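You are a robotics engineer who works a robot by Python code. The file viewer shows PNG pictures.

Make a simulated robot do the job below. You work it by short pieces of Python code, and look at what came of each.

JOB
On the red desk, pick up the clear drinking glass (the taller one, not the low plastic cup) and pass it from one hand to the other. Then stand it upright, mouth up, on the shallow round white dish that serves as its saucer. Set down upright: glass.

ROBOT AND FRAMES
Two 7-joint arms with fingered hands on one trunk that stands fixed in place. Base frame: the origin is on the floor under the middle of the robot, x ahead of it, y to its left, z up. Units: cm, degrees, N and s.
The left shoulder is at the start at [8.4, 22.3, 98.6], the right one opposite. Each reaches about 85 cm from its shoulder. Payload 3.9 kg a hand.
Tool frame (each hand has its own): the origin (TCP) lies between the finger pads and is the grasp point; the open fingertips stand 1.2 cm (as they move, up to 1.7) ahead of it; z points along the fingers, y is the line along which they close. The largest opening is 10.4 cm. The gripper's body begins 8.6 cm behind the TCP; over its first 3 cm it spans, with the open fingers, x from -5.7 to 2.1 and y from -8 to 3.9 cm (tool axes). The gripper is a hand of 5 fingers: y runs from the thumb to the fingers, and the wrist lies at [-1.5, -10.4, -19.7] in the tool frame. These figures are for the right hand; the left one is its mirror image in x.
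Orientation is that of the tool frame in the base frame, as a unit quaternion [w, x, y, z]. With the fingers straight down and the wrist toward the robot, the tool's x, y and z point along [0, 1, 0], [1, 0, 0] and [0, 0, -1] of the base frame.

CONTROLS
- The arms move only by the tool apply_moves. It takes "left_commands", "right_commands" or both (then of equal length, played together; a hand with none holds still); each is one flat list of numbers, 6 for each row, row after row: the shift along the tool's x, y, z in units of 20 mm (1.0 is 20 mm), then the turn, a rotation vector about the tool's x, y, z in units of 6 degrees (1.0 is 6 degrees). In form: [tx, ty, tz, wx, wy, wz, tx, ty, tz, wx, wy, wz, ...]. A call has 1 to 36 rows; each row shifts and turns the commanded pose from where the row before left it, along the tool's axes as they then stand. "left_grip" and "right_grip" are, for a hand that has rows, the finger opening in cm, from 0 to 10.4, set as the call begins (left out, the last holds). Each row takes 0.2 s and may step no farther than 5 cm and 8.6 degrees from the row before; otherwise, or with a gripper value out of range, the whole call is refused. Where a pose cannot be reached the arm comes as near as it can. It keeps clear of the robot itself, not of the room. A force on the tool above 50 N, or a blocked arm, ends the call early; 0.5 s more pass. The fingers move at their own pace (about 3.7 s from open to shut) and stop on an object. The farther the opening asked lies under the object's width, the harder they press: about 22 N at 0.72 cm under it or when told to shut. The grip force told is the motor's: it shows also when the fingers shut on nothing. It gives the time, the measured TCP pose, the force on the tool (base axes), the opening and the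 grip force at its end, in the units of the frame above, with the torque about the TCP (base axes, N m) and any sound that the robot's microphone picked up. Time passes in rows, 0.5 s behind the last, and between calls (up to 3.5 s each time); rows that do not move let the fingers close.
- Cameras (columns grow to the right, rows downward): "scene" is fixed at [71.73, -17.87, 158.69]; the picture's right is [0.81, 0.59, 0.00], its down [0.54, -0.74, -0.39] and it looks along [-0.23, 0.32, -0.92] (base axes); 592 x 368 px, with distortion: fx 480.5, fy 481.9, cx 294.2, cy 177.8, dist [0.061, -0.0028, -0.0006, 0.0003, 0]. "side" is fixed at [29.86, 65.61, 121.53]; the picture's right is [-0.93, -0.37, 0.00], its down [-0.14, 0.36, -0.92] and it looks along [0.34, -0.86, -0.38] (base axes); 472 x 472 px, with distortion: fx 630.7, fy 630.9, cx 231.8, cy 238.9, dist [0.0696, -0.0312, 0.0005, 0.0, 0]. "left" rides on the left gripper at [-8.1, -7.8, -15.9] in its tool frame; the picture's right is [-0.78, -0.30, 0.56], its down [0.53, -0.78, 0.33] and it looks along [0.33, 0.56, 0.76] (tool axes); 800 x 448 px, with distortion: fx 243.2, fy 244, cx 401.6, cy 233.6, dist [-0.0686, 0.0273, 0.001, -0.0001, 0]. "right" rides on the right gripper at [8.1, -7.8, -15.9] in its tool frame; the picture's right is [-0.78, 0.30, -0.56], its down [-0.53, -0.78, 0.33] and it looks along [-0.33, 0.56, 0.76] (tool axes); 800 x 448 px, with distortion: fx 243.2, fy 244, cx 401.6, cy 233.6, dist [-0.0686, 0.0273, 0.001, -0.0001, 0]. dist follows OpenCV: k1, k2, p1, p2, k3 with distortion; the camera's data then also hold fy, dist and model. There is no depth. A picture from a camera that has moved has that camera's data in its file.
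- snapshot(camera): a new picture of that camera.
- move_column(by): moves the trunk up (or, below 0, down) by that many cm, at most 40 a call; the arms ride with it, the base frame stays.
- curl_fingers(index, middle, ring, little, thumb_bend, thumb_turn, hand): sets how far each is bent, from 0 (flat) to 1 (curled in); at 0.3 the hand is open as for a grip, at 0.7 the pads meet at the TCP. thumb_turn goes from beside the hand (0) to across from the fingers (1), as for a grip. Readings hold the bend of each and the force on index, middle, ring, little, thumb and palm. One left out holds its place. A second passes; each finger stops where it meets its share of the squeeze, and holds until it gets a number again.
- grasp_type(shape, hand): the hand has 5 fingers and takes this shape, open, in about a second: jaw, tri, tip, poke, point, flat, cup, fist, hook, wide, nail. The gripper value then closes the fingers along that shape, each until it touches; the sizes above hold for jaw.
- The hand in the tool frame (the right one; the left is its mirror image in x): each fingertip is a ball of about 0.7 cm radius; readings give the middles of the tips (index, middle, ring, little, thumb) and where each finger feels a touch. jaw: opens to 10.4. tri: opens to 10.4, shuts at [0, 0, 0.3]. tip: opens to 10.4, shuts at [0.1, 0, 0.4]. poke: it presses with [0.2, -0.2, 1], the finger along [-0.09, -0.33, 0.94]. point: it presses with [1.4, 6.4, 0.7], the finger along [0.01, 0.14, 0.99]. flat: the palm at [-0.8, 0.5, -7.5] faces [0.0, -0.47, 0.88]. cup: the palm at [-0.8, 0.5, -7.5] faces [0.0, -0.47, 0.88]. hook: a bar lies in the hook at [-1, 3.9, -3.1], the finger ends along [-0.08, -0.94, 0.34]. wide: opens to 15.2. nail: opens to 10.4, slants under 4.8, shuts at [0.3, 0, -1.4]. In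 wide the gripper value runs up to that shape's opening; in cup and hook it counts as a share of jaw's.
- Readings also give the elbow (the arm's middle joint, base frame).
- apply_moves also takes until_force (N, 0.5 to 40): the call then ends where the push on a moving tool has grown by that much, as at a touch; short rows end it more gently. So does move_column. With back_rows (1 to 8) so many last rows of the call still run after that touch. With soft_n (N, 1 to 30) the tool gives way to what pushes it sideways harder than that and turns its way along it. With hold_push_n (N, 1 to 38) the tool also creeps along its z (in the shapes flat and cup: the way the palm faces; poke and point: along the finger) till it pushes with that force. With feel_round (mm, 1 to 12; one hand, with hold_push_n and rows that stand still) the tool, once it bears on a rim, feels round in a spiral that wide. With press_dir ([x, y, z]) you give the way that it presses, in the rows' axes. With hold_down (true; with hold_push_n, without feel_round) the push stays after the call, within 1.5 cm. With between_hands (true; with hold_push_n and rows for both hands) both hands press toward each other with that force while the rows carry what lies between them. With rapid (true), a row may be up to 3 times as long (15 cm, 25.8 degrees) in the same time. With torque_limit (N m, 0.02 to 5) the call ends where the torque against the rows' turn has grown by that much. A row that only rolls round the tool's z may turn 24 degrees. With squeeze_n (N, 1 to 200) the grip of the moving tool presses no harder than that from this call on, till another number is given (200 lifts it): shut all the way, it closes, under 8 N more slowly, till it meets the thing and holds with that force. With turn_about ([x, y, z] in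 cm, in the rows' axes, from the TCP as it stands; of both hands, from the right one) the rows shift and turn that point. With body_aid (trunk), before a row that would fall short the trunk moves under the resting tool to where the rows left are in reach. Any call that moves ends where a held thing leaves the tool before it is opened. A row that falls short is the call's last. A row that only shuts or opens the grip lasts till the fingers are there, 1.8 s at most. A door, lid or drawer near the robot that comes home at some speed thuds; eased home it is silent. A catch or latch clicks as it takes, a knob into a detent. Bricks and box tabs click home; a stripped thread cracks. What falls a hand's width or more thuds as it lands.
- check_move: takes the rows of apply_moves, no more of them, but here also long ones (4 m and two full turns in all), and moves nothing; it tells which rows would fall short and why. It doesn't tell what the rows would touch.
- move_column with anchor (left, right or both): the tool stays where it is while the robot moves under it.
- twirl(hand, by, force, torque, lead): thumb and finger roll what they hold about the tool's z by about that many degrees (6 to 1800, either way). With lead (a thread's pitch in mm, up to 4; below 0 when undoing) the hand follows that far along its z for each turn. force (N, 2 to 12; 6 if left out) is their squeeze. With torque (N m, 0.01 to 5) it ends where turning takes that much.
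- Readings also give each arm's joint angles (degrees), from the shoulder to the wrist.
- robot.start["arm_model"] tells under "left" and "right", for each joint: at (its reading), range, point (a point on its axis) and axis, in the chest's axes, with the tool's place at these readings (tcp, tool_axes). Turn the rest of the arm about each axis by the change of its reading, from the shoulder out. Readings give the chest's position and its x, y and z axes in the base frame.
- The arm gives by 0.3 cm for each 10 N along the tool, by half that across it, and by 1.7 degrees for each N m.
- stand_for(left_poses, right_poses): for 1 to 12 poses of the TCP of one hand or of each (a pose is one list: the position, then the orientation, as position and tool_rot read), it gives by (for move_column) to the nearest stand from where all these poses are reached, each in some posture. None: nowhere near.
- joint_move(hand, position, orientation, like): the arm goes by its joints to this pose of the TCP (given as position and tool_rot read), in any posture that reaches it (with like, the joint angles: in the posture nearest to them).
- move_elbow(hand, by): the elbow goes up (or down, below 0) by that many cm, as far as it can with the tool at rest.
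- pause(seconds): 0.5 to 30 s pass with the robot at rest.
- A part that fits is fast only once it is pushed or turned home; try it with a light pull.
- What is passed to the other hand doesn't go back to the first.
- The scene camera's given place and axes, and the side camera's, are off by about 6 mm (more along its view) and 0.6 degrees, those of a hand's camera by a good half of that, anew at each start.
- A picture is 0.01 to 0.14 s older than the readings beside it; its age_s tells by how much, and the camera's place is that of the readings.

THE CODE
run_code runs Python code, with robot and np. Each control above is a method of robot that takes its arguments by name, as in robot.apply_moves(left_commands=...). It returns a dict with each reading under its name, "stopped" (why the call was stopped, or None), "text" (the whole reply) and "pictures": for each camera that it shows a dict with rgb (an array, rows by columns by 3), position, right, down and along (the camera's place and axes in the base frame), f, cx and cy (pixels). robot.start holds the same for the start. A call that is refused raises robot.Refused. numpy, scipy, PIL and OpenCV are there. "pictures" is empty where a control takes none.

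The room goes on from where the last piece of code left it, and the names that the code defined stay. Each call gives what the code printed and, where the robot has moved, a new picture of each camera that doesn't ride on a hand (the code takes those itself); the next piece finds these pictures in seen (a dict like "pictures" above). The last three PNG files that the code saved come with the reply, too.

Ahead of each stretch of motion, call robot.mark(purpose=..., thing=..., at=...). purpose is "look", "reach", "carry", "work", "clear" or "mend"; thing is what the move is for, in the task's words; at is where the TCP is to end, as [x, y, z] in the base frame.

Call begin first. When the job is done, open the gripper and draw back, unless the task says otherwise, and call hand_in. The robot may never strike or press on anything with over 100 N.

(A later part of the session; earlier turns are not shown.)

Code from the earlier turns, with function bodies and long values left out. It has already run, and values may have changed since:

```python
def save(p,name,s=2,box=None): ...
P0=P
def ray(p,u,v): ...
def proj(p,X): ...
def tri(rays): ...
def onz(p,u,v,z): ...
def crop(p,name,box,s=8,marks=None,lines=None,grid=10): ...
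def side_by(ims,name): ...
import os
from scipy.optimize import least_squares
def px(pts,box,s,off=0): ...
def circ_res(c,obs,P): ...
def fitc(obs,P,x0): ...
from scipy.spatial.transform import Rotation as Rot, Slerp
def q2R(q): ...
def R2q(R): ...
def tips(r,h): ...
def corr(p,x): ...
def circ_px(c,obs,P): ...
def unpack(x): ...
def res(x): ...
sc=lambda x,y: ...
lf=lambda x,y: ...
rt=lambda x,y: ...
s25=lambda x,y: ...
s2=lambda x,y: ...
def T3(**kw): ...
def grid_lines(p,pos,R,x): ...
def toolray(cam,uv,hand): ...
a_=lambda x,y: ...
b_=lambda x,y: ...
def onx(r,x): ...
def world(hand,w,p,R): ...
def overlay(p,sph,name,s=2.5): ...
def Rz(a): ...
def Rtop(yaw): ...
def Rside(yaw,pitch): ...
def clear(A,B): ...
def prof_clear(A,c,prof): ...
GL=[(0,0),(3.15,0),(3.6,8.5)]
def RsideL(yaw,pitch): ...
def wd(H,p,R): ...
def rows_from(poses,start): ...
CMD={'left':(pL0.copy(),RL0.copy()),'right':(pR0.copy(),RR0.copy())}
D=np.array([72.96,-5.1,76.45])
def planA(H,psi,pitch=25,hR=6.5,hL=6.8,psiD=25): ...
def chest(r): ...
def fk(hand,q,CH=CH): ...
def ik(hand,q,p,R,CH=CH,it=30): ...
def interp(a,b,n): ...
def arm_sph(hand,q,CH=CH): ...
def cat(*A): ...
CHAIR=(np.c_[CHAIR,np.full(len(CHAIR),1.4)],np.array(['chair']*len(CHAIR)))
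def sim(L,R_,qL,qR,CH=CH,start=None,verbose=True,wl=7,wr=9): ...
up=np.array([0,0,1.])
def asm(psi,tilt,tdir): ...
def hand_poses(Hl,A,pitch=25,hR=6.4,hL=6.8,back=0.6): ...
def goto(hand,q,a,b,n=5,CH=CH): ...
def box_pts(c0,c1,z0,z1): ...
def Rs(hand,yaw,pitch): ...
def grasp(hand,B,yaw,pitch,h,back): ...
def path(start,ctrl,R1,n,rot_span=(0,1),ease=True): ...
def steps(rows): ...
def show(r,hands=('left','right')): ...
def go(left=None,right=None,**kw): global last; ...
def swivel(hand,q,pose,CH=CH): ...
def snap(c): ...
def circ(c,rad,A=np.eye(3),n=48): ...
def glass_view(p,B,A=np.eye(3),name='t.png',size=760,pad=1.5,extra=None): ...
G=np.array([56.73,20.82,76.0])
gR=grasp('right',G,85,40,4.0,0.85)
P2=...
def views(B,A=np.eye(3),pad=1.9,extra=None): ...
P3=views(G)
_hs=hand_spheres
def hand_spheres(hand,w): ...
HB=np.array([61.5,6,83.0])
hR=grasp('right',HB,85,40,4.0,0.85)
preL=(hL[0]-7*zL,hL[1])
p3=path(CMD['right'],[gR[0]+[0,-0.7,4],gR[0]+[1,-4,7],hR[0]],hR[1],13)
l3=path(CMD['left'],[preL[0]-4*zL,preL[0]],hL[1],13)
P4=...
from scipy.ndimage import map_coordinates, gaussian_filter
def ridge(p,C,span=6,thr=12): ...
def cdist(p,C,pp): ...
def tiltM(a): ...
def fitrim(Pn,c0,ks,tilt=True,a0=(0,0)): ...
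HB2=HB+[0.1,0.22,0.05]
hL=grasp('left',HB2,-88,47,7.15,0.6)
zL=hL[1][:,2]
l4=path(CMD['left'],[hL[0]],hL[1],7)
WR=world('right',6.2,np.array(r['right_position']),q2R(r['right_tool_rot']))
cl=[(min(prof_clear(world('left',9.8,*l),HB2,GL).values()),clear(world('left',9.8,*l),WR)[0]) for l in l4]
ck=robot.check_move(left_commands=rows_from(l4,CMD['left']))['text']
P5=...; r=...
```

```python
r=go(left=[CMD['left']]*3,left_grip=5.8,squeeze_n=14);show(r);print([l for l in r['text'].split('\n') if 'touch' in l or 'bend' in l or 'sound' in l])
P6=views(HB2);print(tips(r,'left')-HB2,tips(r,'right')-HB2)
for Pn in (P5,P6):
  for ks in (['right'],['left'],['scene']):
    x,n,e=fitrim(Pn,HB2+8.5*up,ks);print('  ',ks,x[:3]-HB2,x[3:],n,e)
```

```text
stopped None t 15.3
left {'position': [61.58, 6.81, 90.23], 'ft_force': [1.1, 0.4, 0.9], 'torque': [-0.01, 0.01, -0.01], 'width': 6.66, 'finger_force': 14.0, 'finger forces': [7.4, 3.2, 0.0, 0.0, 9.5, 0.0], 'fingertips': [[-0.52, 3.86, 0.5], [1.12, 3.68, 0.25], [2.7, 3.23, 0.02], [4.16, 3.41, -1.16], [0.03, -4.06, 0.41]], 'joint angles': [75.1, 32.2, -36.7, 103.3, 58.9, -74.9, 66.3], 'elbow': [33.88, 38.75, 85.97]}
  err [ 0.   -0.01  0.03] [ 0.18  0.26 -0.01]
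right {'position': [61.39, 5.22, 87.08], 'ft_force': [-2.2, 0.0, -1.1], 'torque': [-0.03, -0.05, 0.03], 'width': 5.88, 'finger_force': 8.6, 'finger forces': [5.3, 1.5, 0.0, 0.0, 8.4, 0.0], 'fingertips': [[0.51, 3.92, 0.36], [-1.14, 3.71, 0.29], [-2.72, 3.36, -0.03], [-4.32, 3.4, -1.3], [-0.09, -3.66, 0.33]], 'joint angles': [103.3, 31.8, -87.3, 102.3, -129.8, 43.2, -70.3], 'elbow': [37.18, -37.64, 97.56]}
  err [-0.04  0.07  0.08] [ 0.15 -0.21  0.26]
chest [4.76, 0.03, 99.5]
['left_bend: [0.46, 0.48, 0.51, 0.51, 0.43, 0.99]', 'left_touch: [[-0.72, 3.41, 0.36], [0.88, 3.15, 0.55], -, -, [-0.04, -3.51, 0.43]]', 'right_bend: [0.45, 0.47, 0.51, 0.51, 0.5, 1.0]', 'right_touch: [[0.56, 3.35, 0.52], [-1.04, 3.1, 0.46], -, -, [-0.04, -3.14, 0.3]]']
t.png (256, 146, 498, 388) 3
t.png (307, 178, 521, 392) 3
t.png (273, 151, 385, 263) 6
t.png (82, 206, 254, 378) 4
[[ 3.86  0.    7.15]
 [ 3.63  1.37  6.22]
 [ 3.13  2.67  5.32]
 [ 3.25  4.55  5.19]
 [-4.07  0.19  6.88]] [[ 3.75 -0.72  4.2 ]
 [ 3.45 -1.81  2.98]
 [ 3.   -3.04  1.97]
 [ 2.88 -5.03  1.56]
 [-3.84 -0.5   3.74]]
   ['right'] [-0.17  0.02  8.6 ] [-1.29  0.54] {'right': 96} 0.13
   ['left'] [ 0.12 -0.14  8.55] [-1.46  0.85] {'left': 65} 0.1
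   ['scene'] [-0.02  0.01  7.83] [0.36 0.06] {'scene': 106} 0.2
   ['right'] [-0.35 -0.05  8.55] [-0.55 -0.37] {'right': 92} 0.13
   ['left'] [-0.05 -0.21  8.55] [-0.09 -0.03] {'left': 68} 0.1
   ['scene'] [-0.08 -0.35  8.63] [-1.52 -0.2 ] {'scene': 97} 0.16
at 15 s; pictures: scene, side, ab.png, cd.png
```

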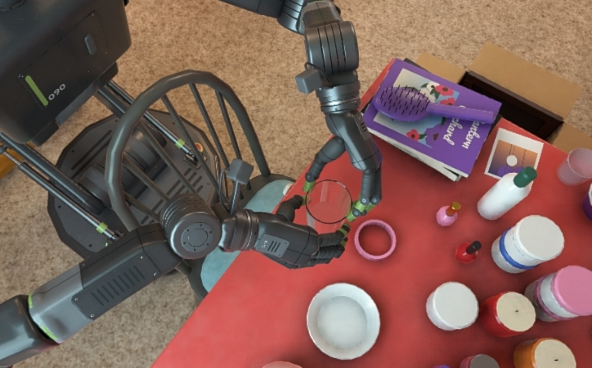

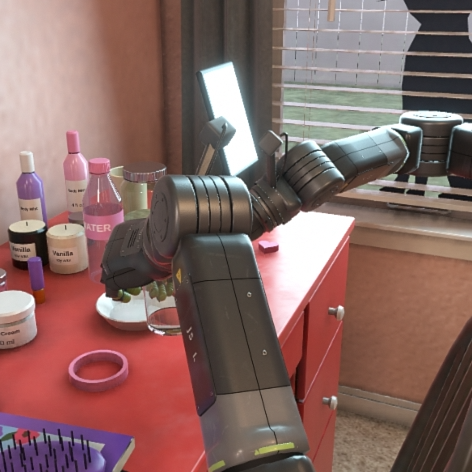

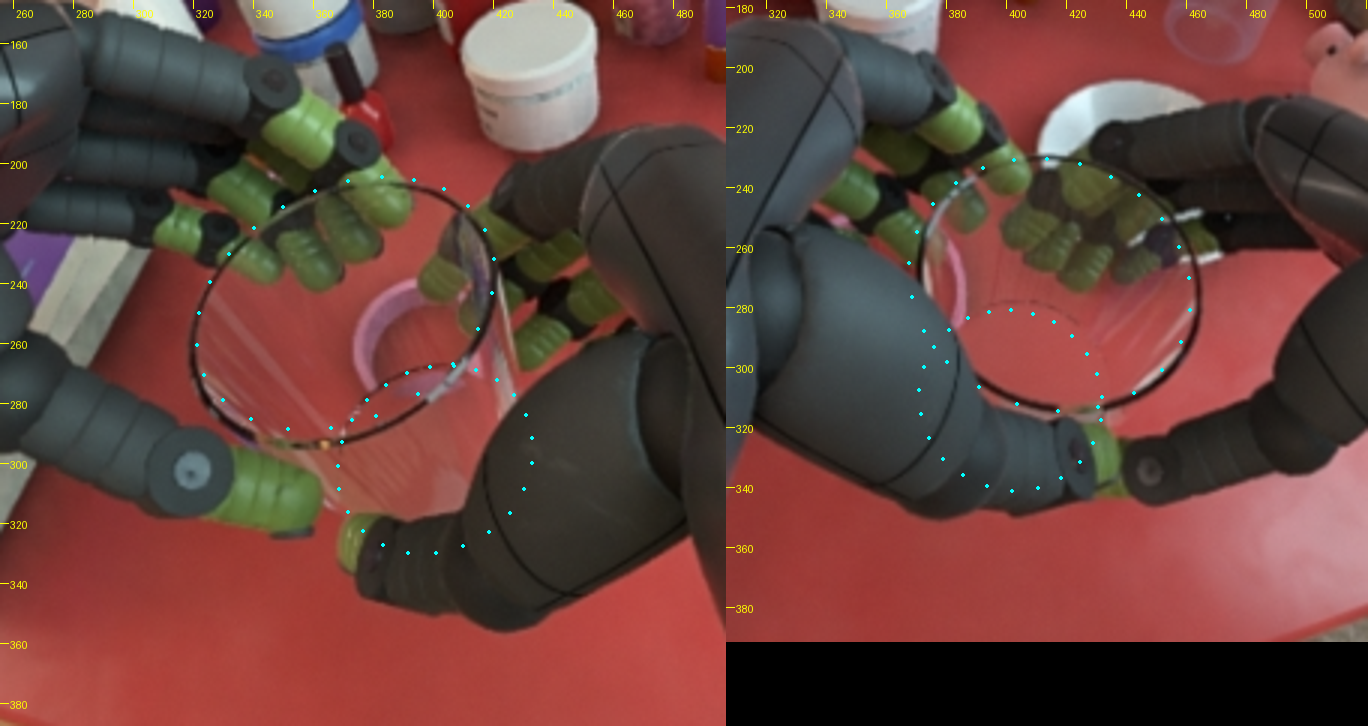

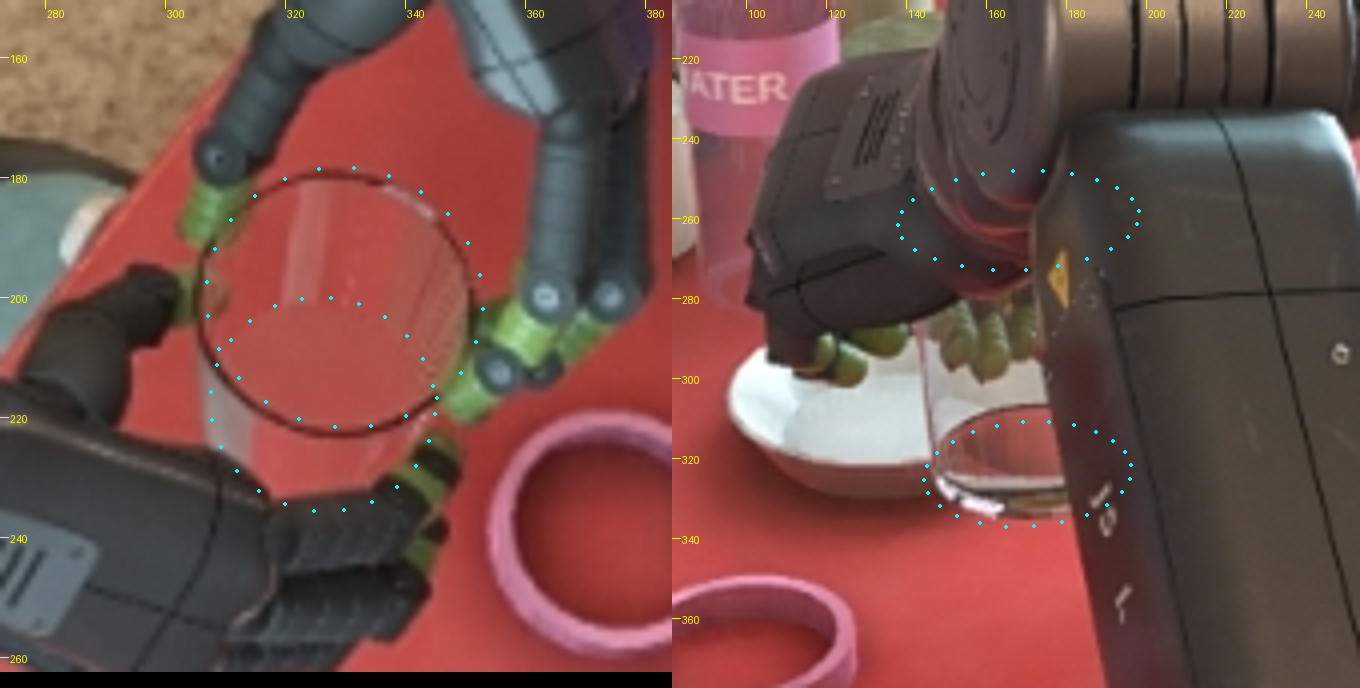

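```python
outR=(np.array([54,-13,92.]),Rside(75,40))
p5=path(CMD['right'],[CMD['right'][0]+[-0.6,-7,2.5],CMD['right'][0]+[-2,-12,4],outR[0]],outR[1],11,(0.3,1))
WL=world('left',6.6,*CMD['left'])
cl=[(min(prof_clear(world('right',9.6,*q),HB2,GL).values()),clear(world('right',9.6,*q),WL)[0]) for q in p5];print(cl,steps(rows_from(p5,CMD['right'])))
ck=robot.check_move(right_commands=rows_from(p5,CMD['right']))['text'];print(ck[:100])
if np.min(cl)>0.6 and ck.startswith('every'):
    robot.mark(purpose='clear',thing='clear drinking glass',at=[round(float(v),1) for v in outR[0]])
    r=go(right=[CMD['right']]*3+p5,right_grip=9.8);show(r)
    P7=views(HB2)
    for ks in (['right'],['left'],['scene']):
        x,n,e=fitrim(P7,HB2+8.5*up,ks);print('  ',ks,x[:3]-HB2,x[3:],n,e)
    def dish_view(p,name='t.png',extra=None):
        U=np.vstack([proj(p,circ([D[0],D[1],78.23],6.05,n=24)),proj(p,circ(D,4.14,n=24))])
        c=(U.min(0)+U.max(0))/2;h=int((U.max(0)-U.min(0)).max()/2*1.5)+2
        box=(int(c[0])-h,int(c[1])-h,int(c[0])+h,int(c[1])+h);s=max(1,int(540/(2*h)))
        return crop(p,name,box,s,marks=U,grid=20)
    side_by([dish_view(P7[c]) for c in ('scene','left','right')],'ef.png');os.remove('t.png')
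```

```text
[(1.3, 1.6), (1.8, 2.44), (2.68, 3.72), (4.07, 5.62), (5.95, 7.78), (8.02, 10.1), (10.1, 12.39), (12.06, 14.49), (13.74, 16.26), (15.02, 17.58), (15.75, 18.33)] (np.float64(2.58), np.float64(1.78))
every row is in reach
right fingertips at the last pose, as now bent (base frame): [[57.9, -13.4, 92
stopped None t 19.8
left {'position': [61.48, 6.63, 90.24], 'ft_force': [-0.2, -0.4, 0.0], 'torque': [0.02, 0.0, 0.04], 'width': 6.46, 'finger_force': 13.8, 'finger forces': [7.1, 3.2, 0.1, 0.1, 10.2, 0.1], 'fingertips': [[-0.5, 3.77, 0.39], [1.12, 3.68, 0.25], [2.7, 3.23, 0.02], [4.31, 3.39, -1.21], [0.03, -4.06, 0.41]], 'joint angles': [75.2, 32.0, -36.8, 103.2, 58.9, -74.9, 66.2], 'elbow': [33.8, 38.56, 85.76]}
  err [-0.1  -0.19  0.04] [ 0.28  0.16 -0.06]
right {'position': [53.79, -13.2, 92.12], 'ft_force': [0.7, 0.5, 0.5], 'torque': [-0.02, -0.01, 0.0], 'width': 9.49, 'finger_force': 0.0, 'finger forces': [0.0, 0.0, 0.0, 0.0, 0.0, 0.0], 'fingertips': [[0.52, 5.55, 0.49], [-1.1, 5.65, 0.4], [-2.76, 5.77, 0.14], [-4.26, 5.36, -1.73], [0.05, -5.69, 0.14]], 'joint angles': [109.0, 66.1, -83.5, 127.4, -119.5, 48.1, -73.1], 'elbow': [23.51, -51.26, 99.87]}
  err [-0.21 -0.2   0.12] [-0.09 -0.28  0.25]
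chest [4.86, -0.02, 99.47]
t.png (178, 167, 348, 337) 4
t.png (308, 178, 520, 390) 3
t.png (273, 151, 385, 263) 6
t.png (82, 206, 254, 378) 4
   ['right'] [-0.23 -0.29  8.5 ] [-0.93  0.61] {'right': 82} 0.11
   ['left'] [-0.16 -0.18  8.55] [-0.69  0.04] {'left': 86} 0.09
   ['scene'] [-0.27 -0.04  7.39] [2.   0.87] {'scene': 100} 0.19
at 20 s; pictures: scene, side, ab.png, cd.png, ef.png
```

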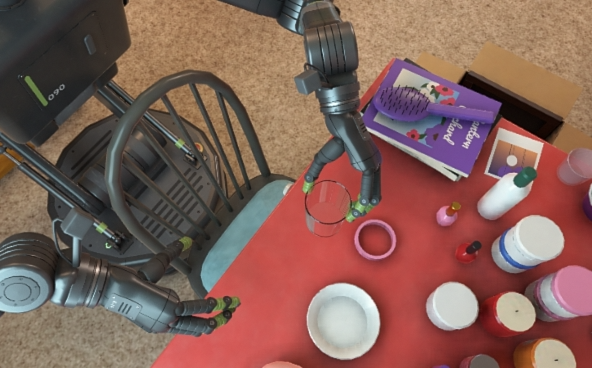

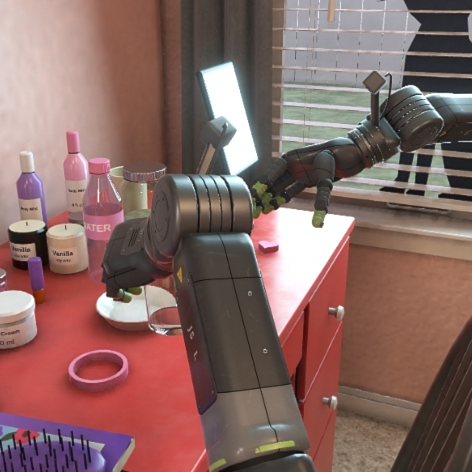

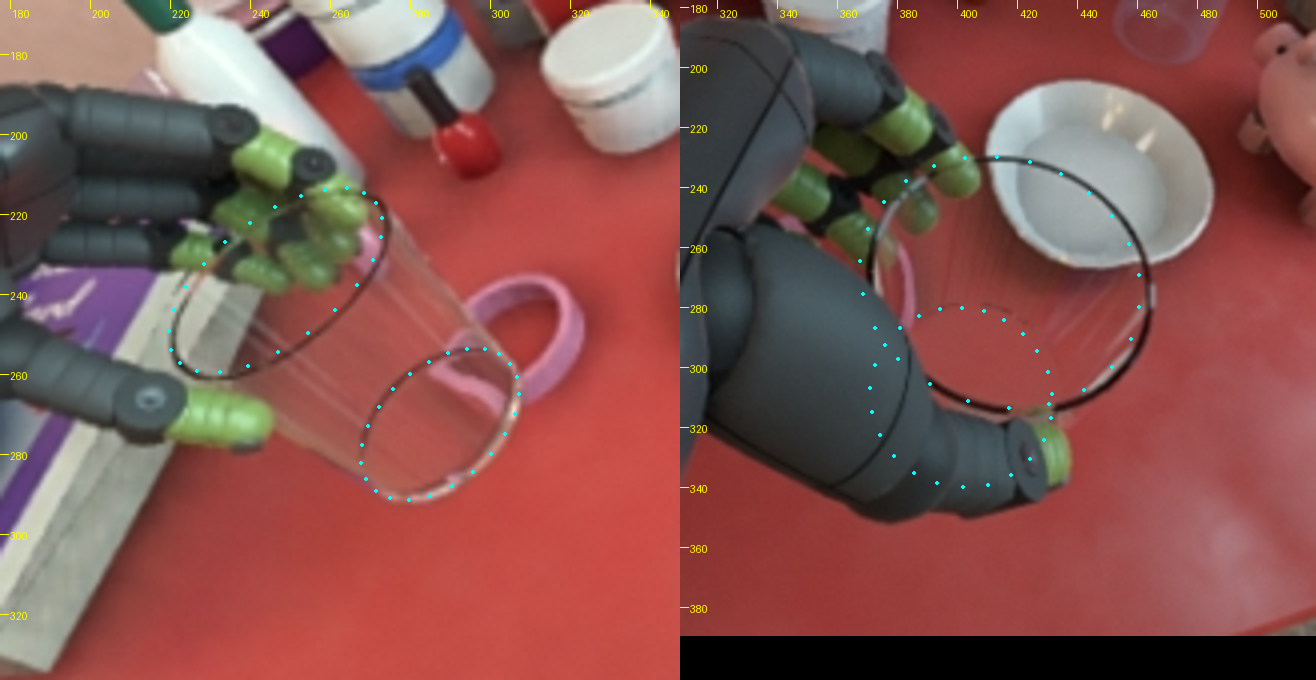

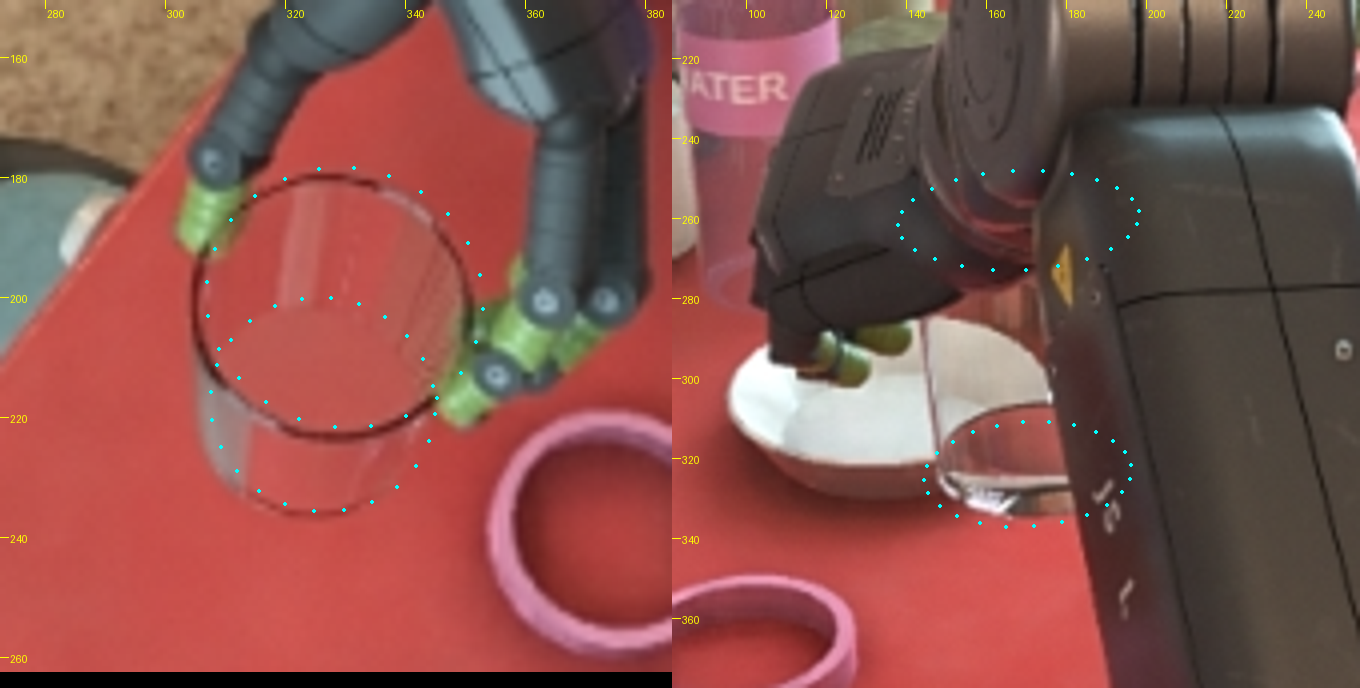

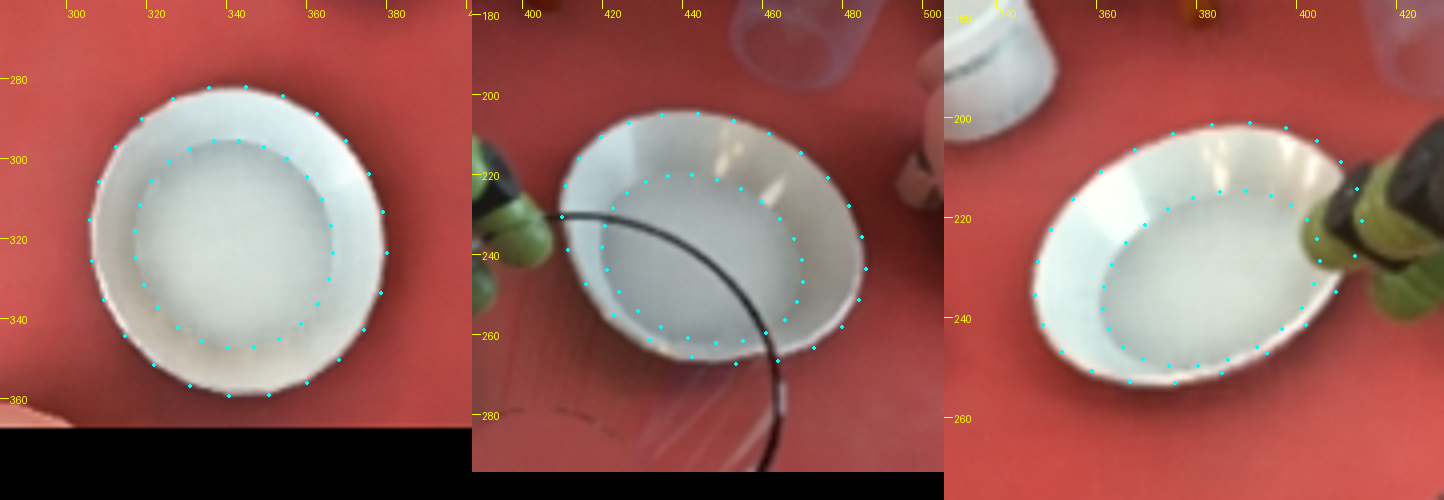

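```python
OFF=np.array([-0.05,-0.6,-7.04]);tgt=D-OFF;RLh=CMD['left'][1]
l6=path(CMD['left'],[tgt+[-1.5,1.5,6.7],tgt+2.4*up],RLh,11)
q=np.array(r['left_joint angles'])
for pp in l6+[(tgt,RLh)]:q,e=ik('left',q,*pp)
print(q,fk('left',q)[2][3],clear(arm_sph('left',q),CHAIR),min(clear(world('left',6.6,*pp),world('right',9.8,*CMD['right'])) for pp in l6))
ck=robot.check_move(left_commands=rows_from(l6+[(tgt,RLh)],CMD['left']))['text'];print(ck[:200])
if ck.startswith('every') and clear(arm_sph('left',q),CHAIR)[0]>3:
    robot.mark(purpose='carry',thing='clear drinking glass',at=[round(float(v),1) for v in tgt])
    r=go(left=l6);show(r,['left'])
    B=np.array(r['left_position'])+OFF;print(B-D)
    P8=views(B,extra=np.vstack([circ([D[0],D[1],78.23],6.05,n=48)]))
    for ks in (['right'],['left'],['scene']):
        x,n,e=fitrim(P8,B+8.35*up,ks);print('  ',ks,x[:3]-B,x[3:],n,e)
```

```text
[ 81.25   9.25 -45.62  65.57  50.65 -57.87  55.31] [38.8  26.22 86.72] (6.15, 'upper', 'chair') (12.23, 'thb', 'idx')
every row is in reach
left fingertips at the last pose, as now bent (base frame): [[76.7, -5.0, 83.6], [76.5, -3.8, 82.6], [76.0, -2.4, 81.7], [76.2, -0.4, 81.5], [68.8, -4.9, 83.3]]
stopped None t 23.2
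left {'position': [72.91, -4.63, 85.88], 'ft_force': [-0.5, -0.1, -0.3], 'torque': [0.04, 0.01, 0.0], 'width': 6.46, 'finger_force': 14.1, 'finger forces': [6.6, 3.9, 0.0, 0.1, 10.3, 0.0], 'fingertips': [[-0.56, 3.8, 0.41], [1.15, 3.59, 0.4], [2.7, 3.23, 0.02], [4.31, 3.39, -1.21], [0.08, -4.15, 0.32]], 'joint angles': [83.6, 9.6, -45.2, 67.2, 51.2, -61.0, 56.8], 'elbow': [39.25, 26.19, 87.74]}
  err [-0.1  -0.13 -0.01] [ 0.28  0.16 -0.06]
chest [4.81, -0.1, 99.5]
[-0.1  -0.13  2.39]
t.png (304, 140, 432, 268) 5
t.png (309, 177, 523, 391) 3
t.png (296, 262, 398, 364) 7
t.png (63, 199, 205, 341) 5
   ['right'] [-0.77 -0.39  8.54] [-5.11  3.02] {'right': 76} 0.19
   ['left'] [-0.09 -0.09  8.27] [-1.31 -1.04] {'left': 88} 0.11
   ['scene'] [-0.17 -0.17  7.47] [0.51 0.69] {'scene': 107} 0.11
at 23 s; pictures: scene, side, ab.png, cd.png
```

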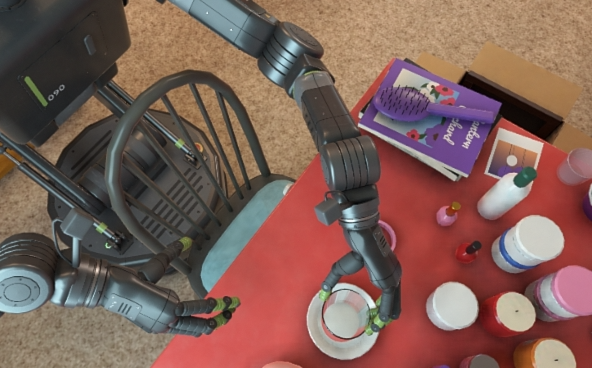

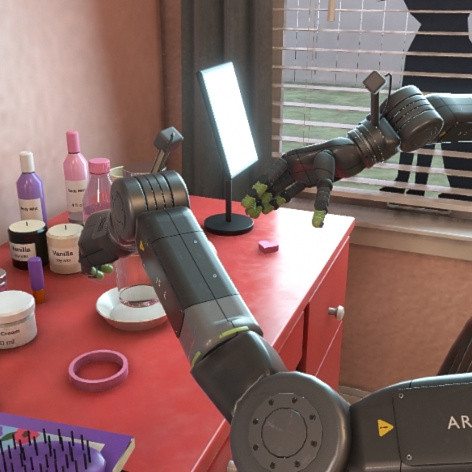

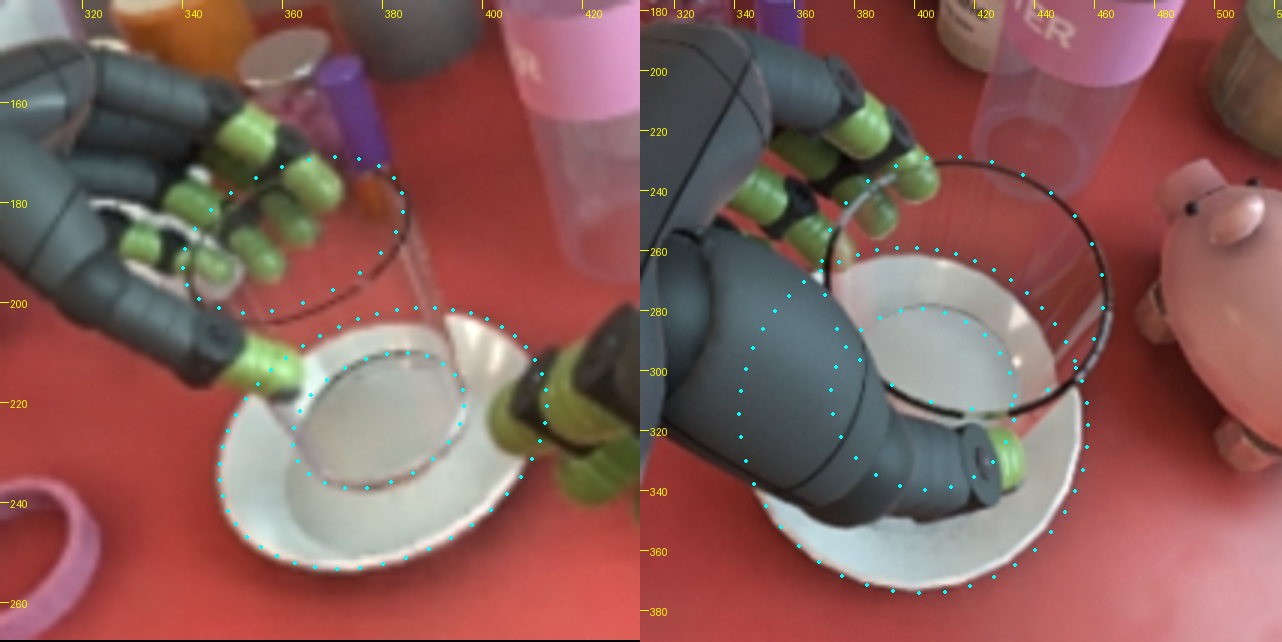

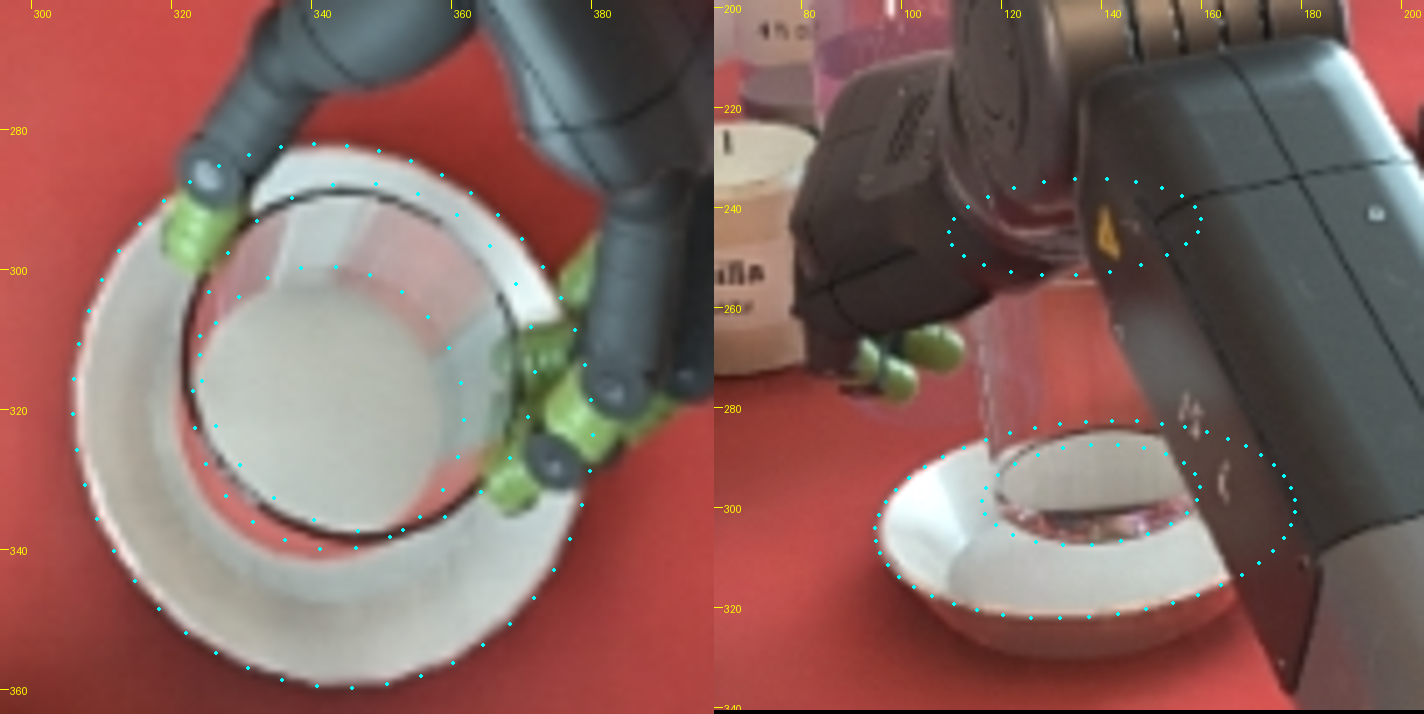

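```python
c=tgt+[0.25,0.25,0]
l7=[(tgt+[.08,.08,2.0],RLh),(tgt+[.17,.17,1.5],RLh),(c+1.05*up,RLh),(c+0.7*up,RLh),(c+0.45*up,RLh)]+[(c+z*up,RLh) for z in np.arange(0.3,-0.7,-0.12)]
r=go(left=l7,until_force=3);show(r,['left']);print(r['text'][:200])
B=np.array(r['left_position'])+OFF;print(B-D)
P9=views(B,extra=np.vstack([circ([D[0],D[1],78.23],6.05,n=48)]))
```

```text
stopped stopped in row 12 (left hand): the force on the tool changed by as much as was asked; the commanded pose now lies on the row's line, as far along as the tool got t 26.1
left {'position': [73.13, -4.18, 83.67], 'ft_force': [-0.3, -0.1, 1.2], 'torque': [0.01, -0.03, 0.05], 'width': 6.35, 'finger_force': 14.1, 'finger forces': [6.6, 3.6, 0.1, 0.0, 10.4, 0.0], 'fingertips': [[-0.56, 3.8, 0.41], [1.15, 3.59, 0.4], [2.7, 3.23, 0.02], [4.31, 3.39, -1.21], [-0.01, -4.05, 0.34]], 'joint angles': [81.5, 9.6, -45.3, 66.0, 50.9, -58.6, 55.0], 'elbow': [38.37, 26.45, 87.2]}
  err [0. 0. 0.] [0. 0. 0.]
chest [4.76, -0.09, 99.51]
time_s: 26.1
left_position: [73.13, -4.18, 83.67]
left_tool_rot: [0.261, 0.647, 0.67, -0.254]
left_ft_force: [-0.3, -0.1, 1.2]
left_torque: [0.01, -0.03, 0.05]
left_width: 6.35
left_finger_force: 14.1
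[0.12 0.32 0.18]
t.png (309, 151, 431, 273) 6
t.png (305, 178, 521, 394) 3
t.png (298, 264, 398, 364) 7
t.png (61, 214, 203, 356) 5
at 26 s; pictures: scene, side, ab.png, cd.png
```

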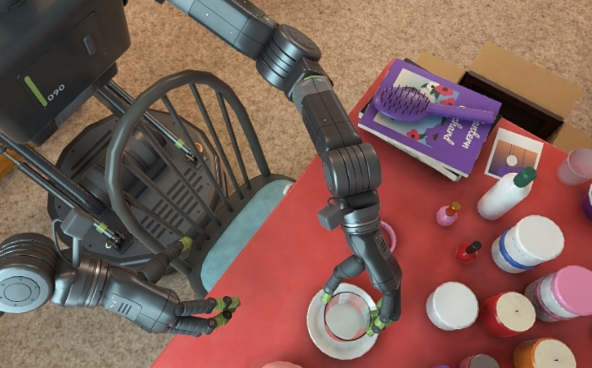

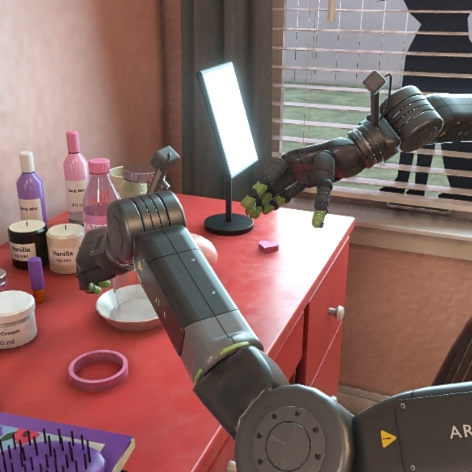

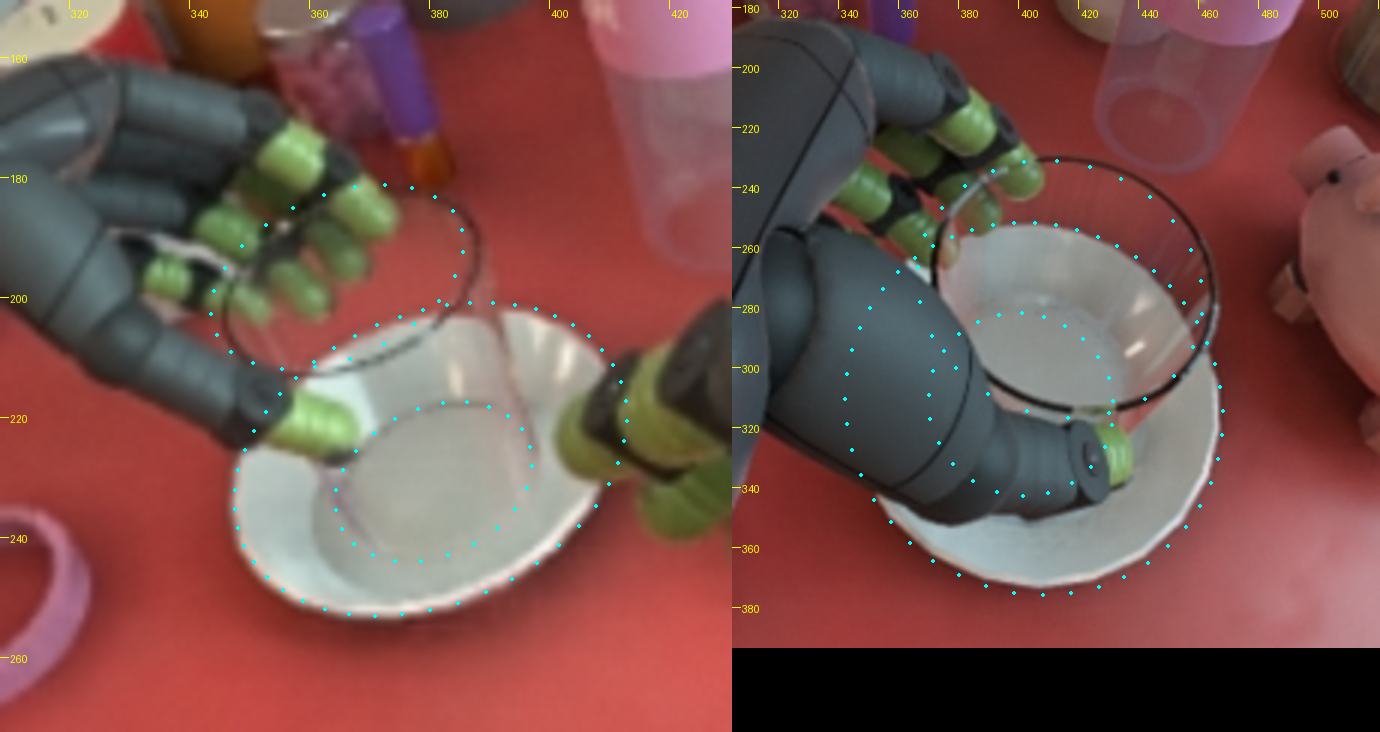

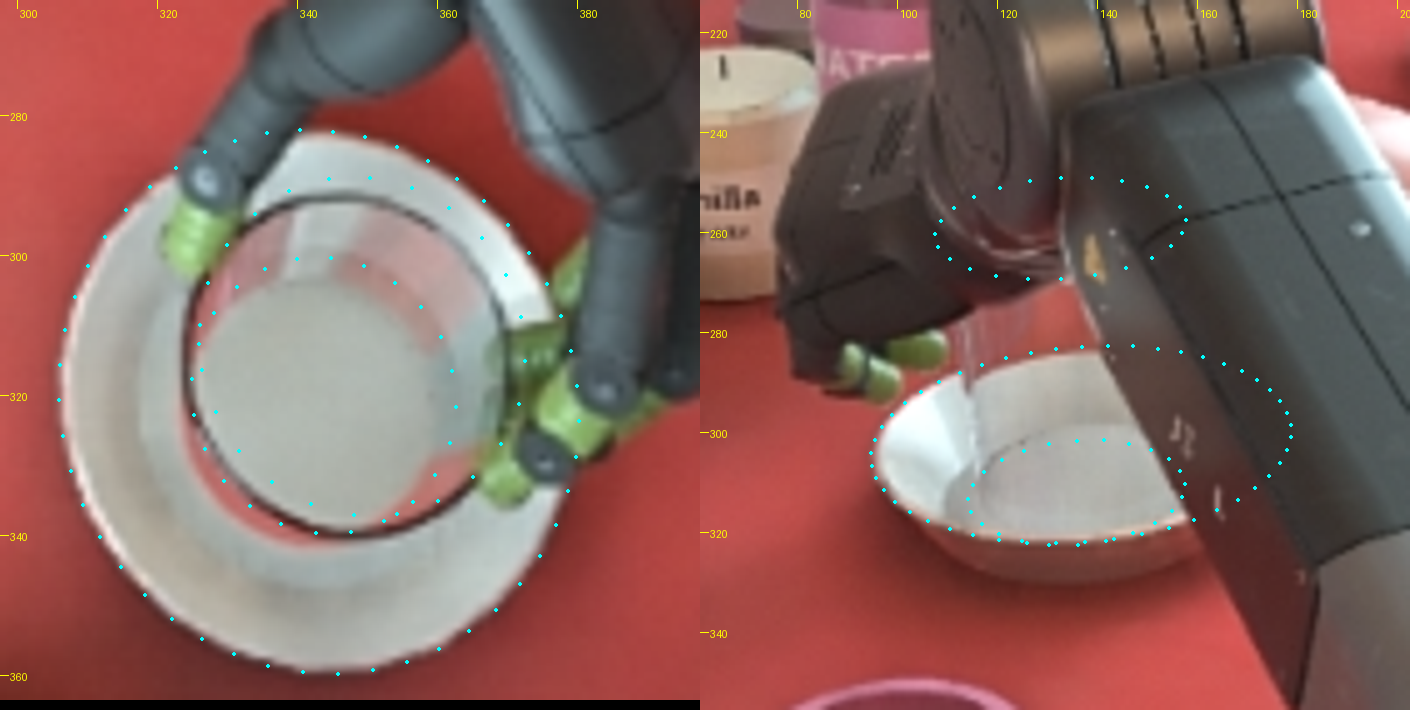

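```python
p0,R0=CMD['left'];zL=R0[:,2];endL=np.array([63,12,97.])
l8=path(CMD['left'],[p0-8*zL,p0-15*zL,endL],R0,12)
Bg=np.array([73.0,-5.0,76.5])
cl=[min(prof_clear(world('left',9.8,*q),Bg,GL).values()) for q in l8];print(cl,steps(rows_from(l8,CMD['left'])))
ck=robot.check_move(left_commands=rows_from(l8,CMD['left']))['text'];print(ck[:100])
if min(cl)>0.6 and ck.startswith('every'):
    robot.mark(purpose='clear',thing='clear drinking glass',at=[float(v) for v in endL])
    r=go(left=[CMD['left']]*3+l8,left_grip=10.2);show(r);print([l for l in r['text'].split('\n') if 'sound' in l or 'hear' in l])
    P10=views(Bg,extra=np.vstack([circ([D[0],D[1],78.23],6.05,n=24)]))
    x,n,e=fitrim(P10,Bg+8.4*up,['left','scene']);print(x,n,e)
    df=np.abs(P10['scene']['rgb'].astype(int)-P0['scene']['rgb'].astype(int)).clip(0,60)*4
    save(df.astype(np.uint8),'diff.png',2)
```

```text
[0.9, 1.53, 2.68, 4.47, 6.52, 8.72, 10.84, 12.77, 14.42, 15.76, 16.76, 17.34] (np.float64(2.82), np.float64(0.0))
every row is in reach
left fingertips at the last pose, as now bent (base frame): [[66.8, 11.4, 96.9
stopped None t 31.3
left {'position': [62.93, 11.92, 96.91], 'ft_force': [0.1, -0.2, -0.2], 'torque': [0.04, -0.01, -0.02], 'width': 9.67, 'finger_force': 0.0, 'finger forces': [0.0, 0.0, 0.1, 0.0, 0.0, 0.0], 'fingertips': [[-0.61, 5.71, 0.28], [1.1, 5.84, 0.38], [2.67, 5.88, 0.0], [4.32, 5.6, -1.93], [-0.03, -5.88, 0.26]], 'joint angles': [83.1, 34.5, -32.0, 96.0, 67.5, -80.6, 59.8], 'elbow': [34.58, 40.05, 89.83]}
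  err [-0.07 -0.08 -0.09] [-0.07 -0.08  0.03]
right {'position': [53.8, -13.19, 92.12], 'ft_force': [-0.2, 0.6, -1.2], 'torque': [0.03, 0.02, 0.03], 'width': 9.49, 'finger_force': 0.0, 'finger forces': [0.0, 0.0, 0.0, 0.0, 0.1, 0.0], 'fingertips': [[0.52, 5.55, 0.49], [-1.1, 5.65, 0.4], [-2.76, 5.77, 0.14], [-4.26, 5.36, -1.73], [0.05, -5.69, 0.14]], 'joint angles': [109.1, 66.1, -83.5, 127.3, -119.4, 48.2, -73.2], 'elbow': [23.4, -51.51, 99.78]}
  err [-0.2  -0.19  0.12] [-0.09 -0.28  0.25]
chest [4.88, -0.0, 99.54]
[]
t.png (311, 152, 433, 274) 6
t.png (416, 189, 532, 305) 6
t.png (297, 265, 397, 365) 7
t.png (62, 215, 204, 357) 5
[73.04 -5.25 84.83 -1.55 -0.13] {'left': 74, 'scene': 119} 0.2
at 31 s; pictures: scene, side, ab.png, cd.png, diff.png
```

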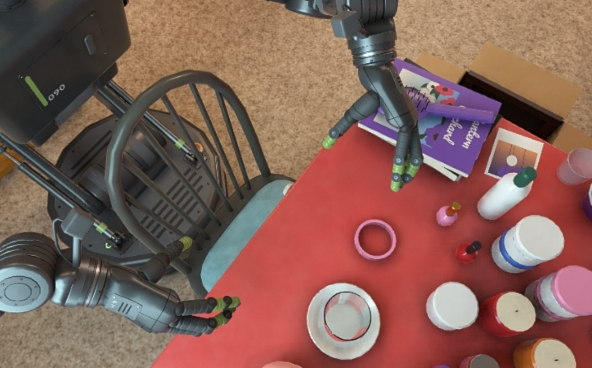

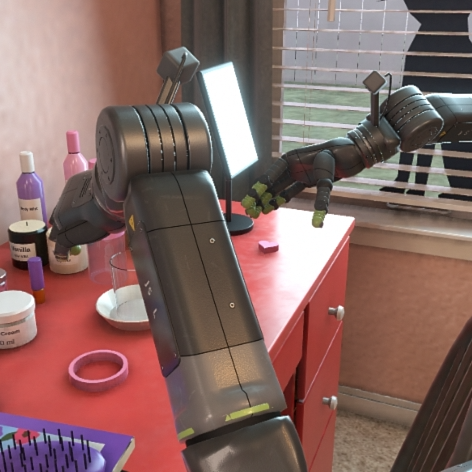

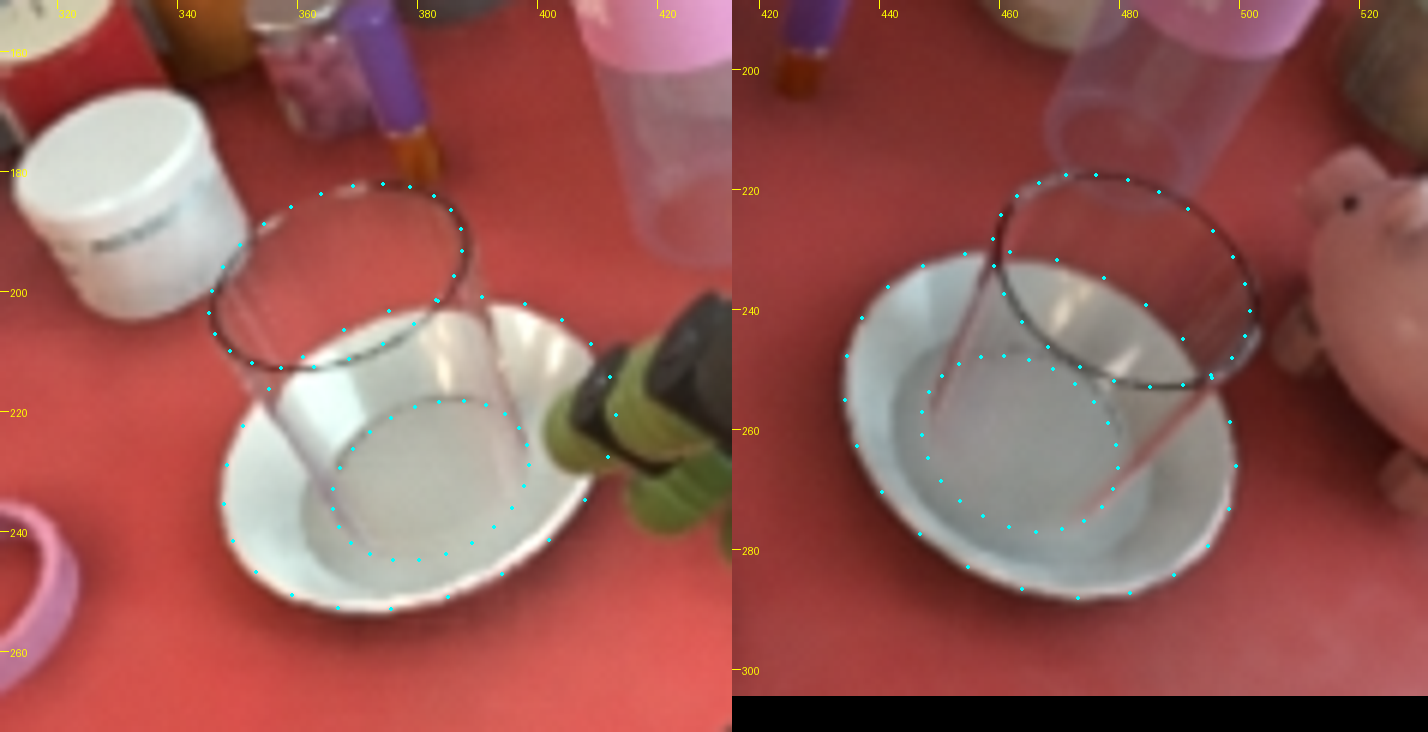

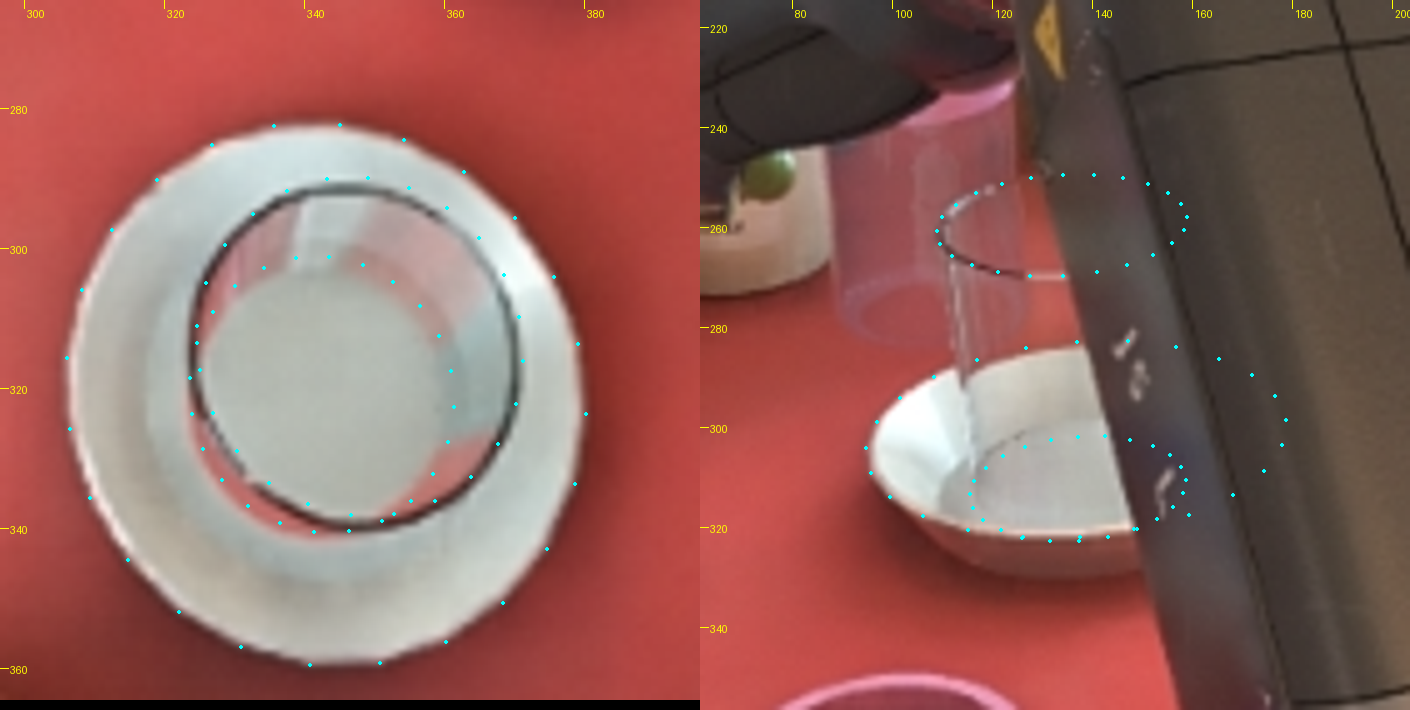

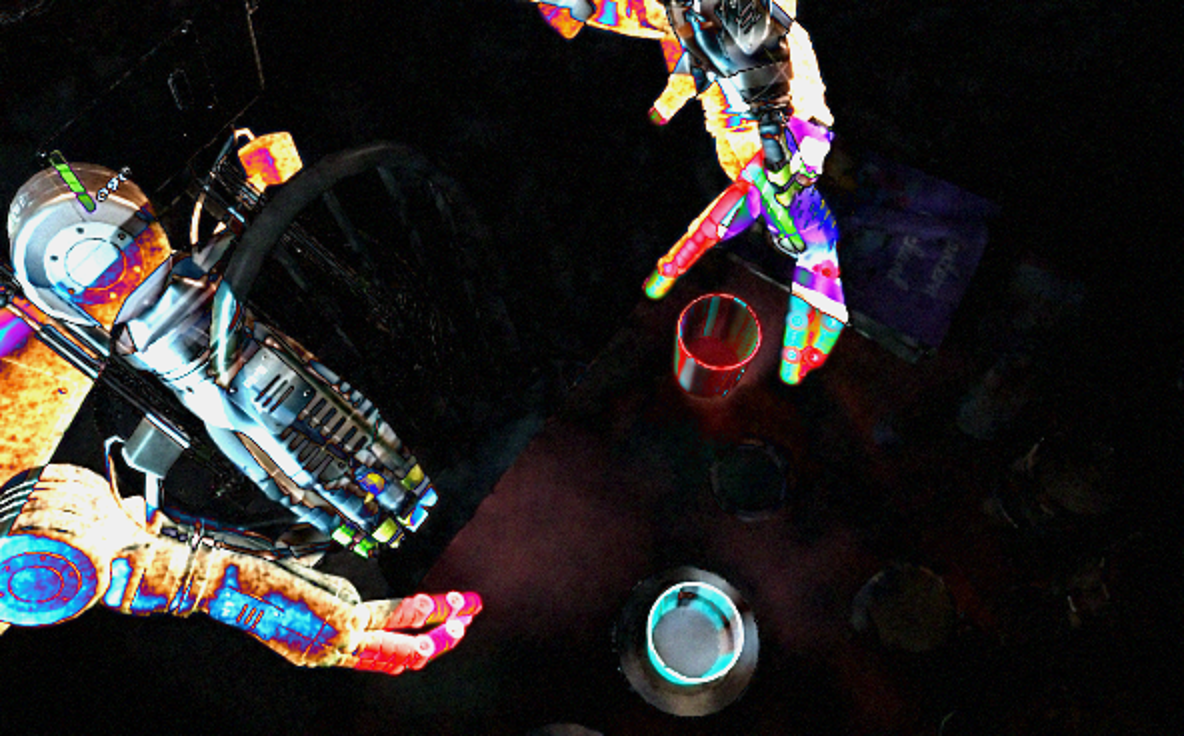

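Request:
hand_in()

```text
Handed in.
```

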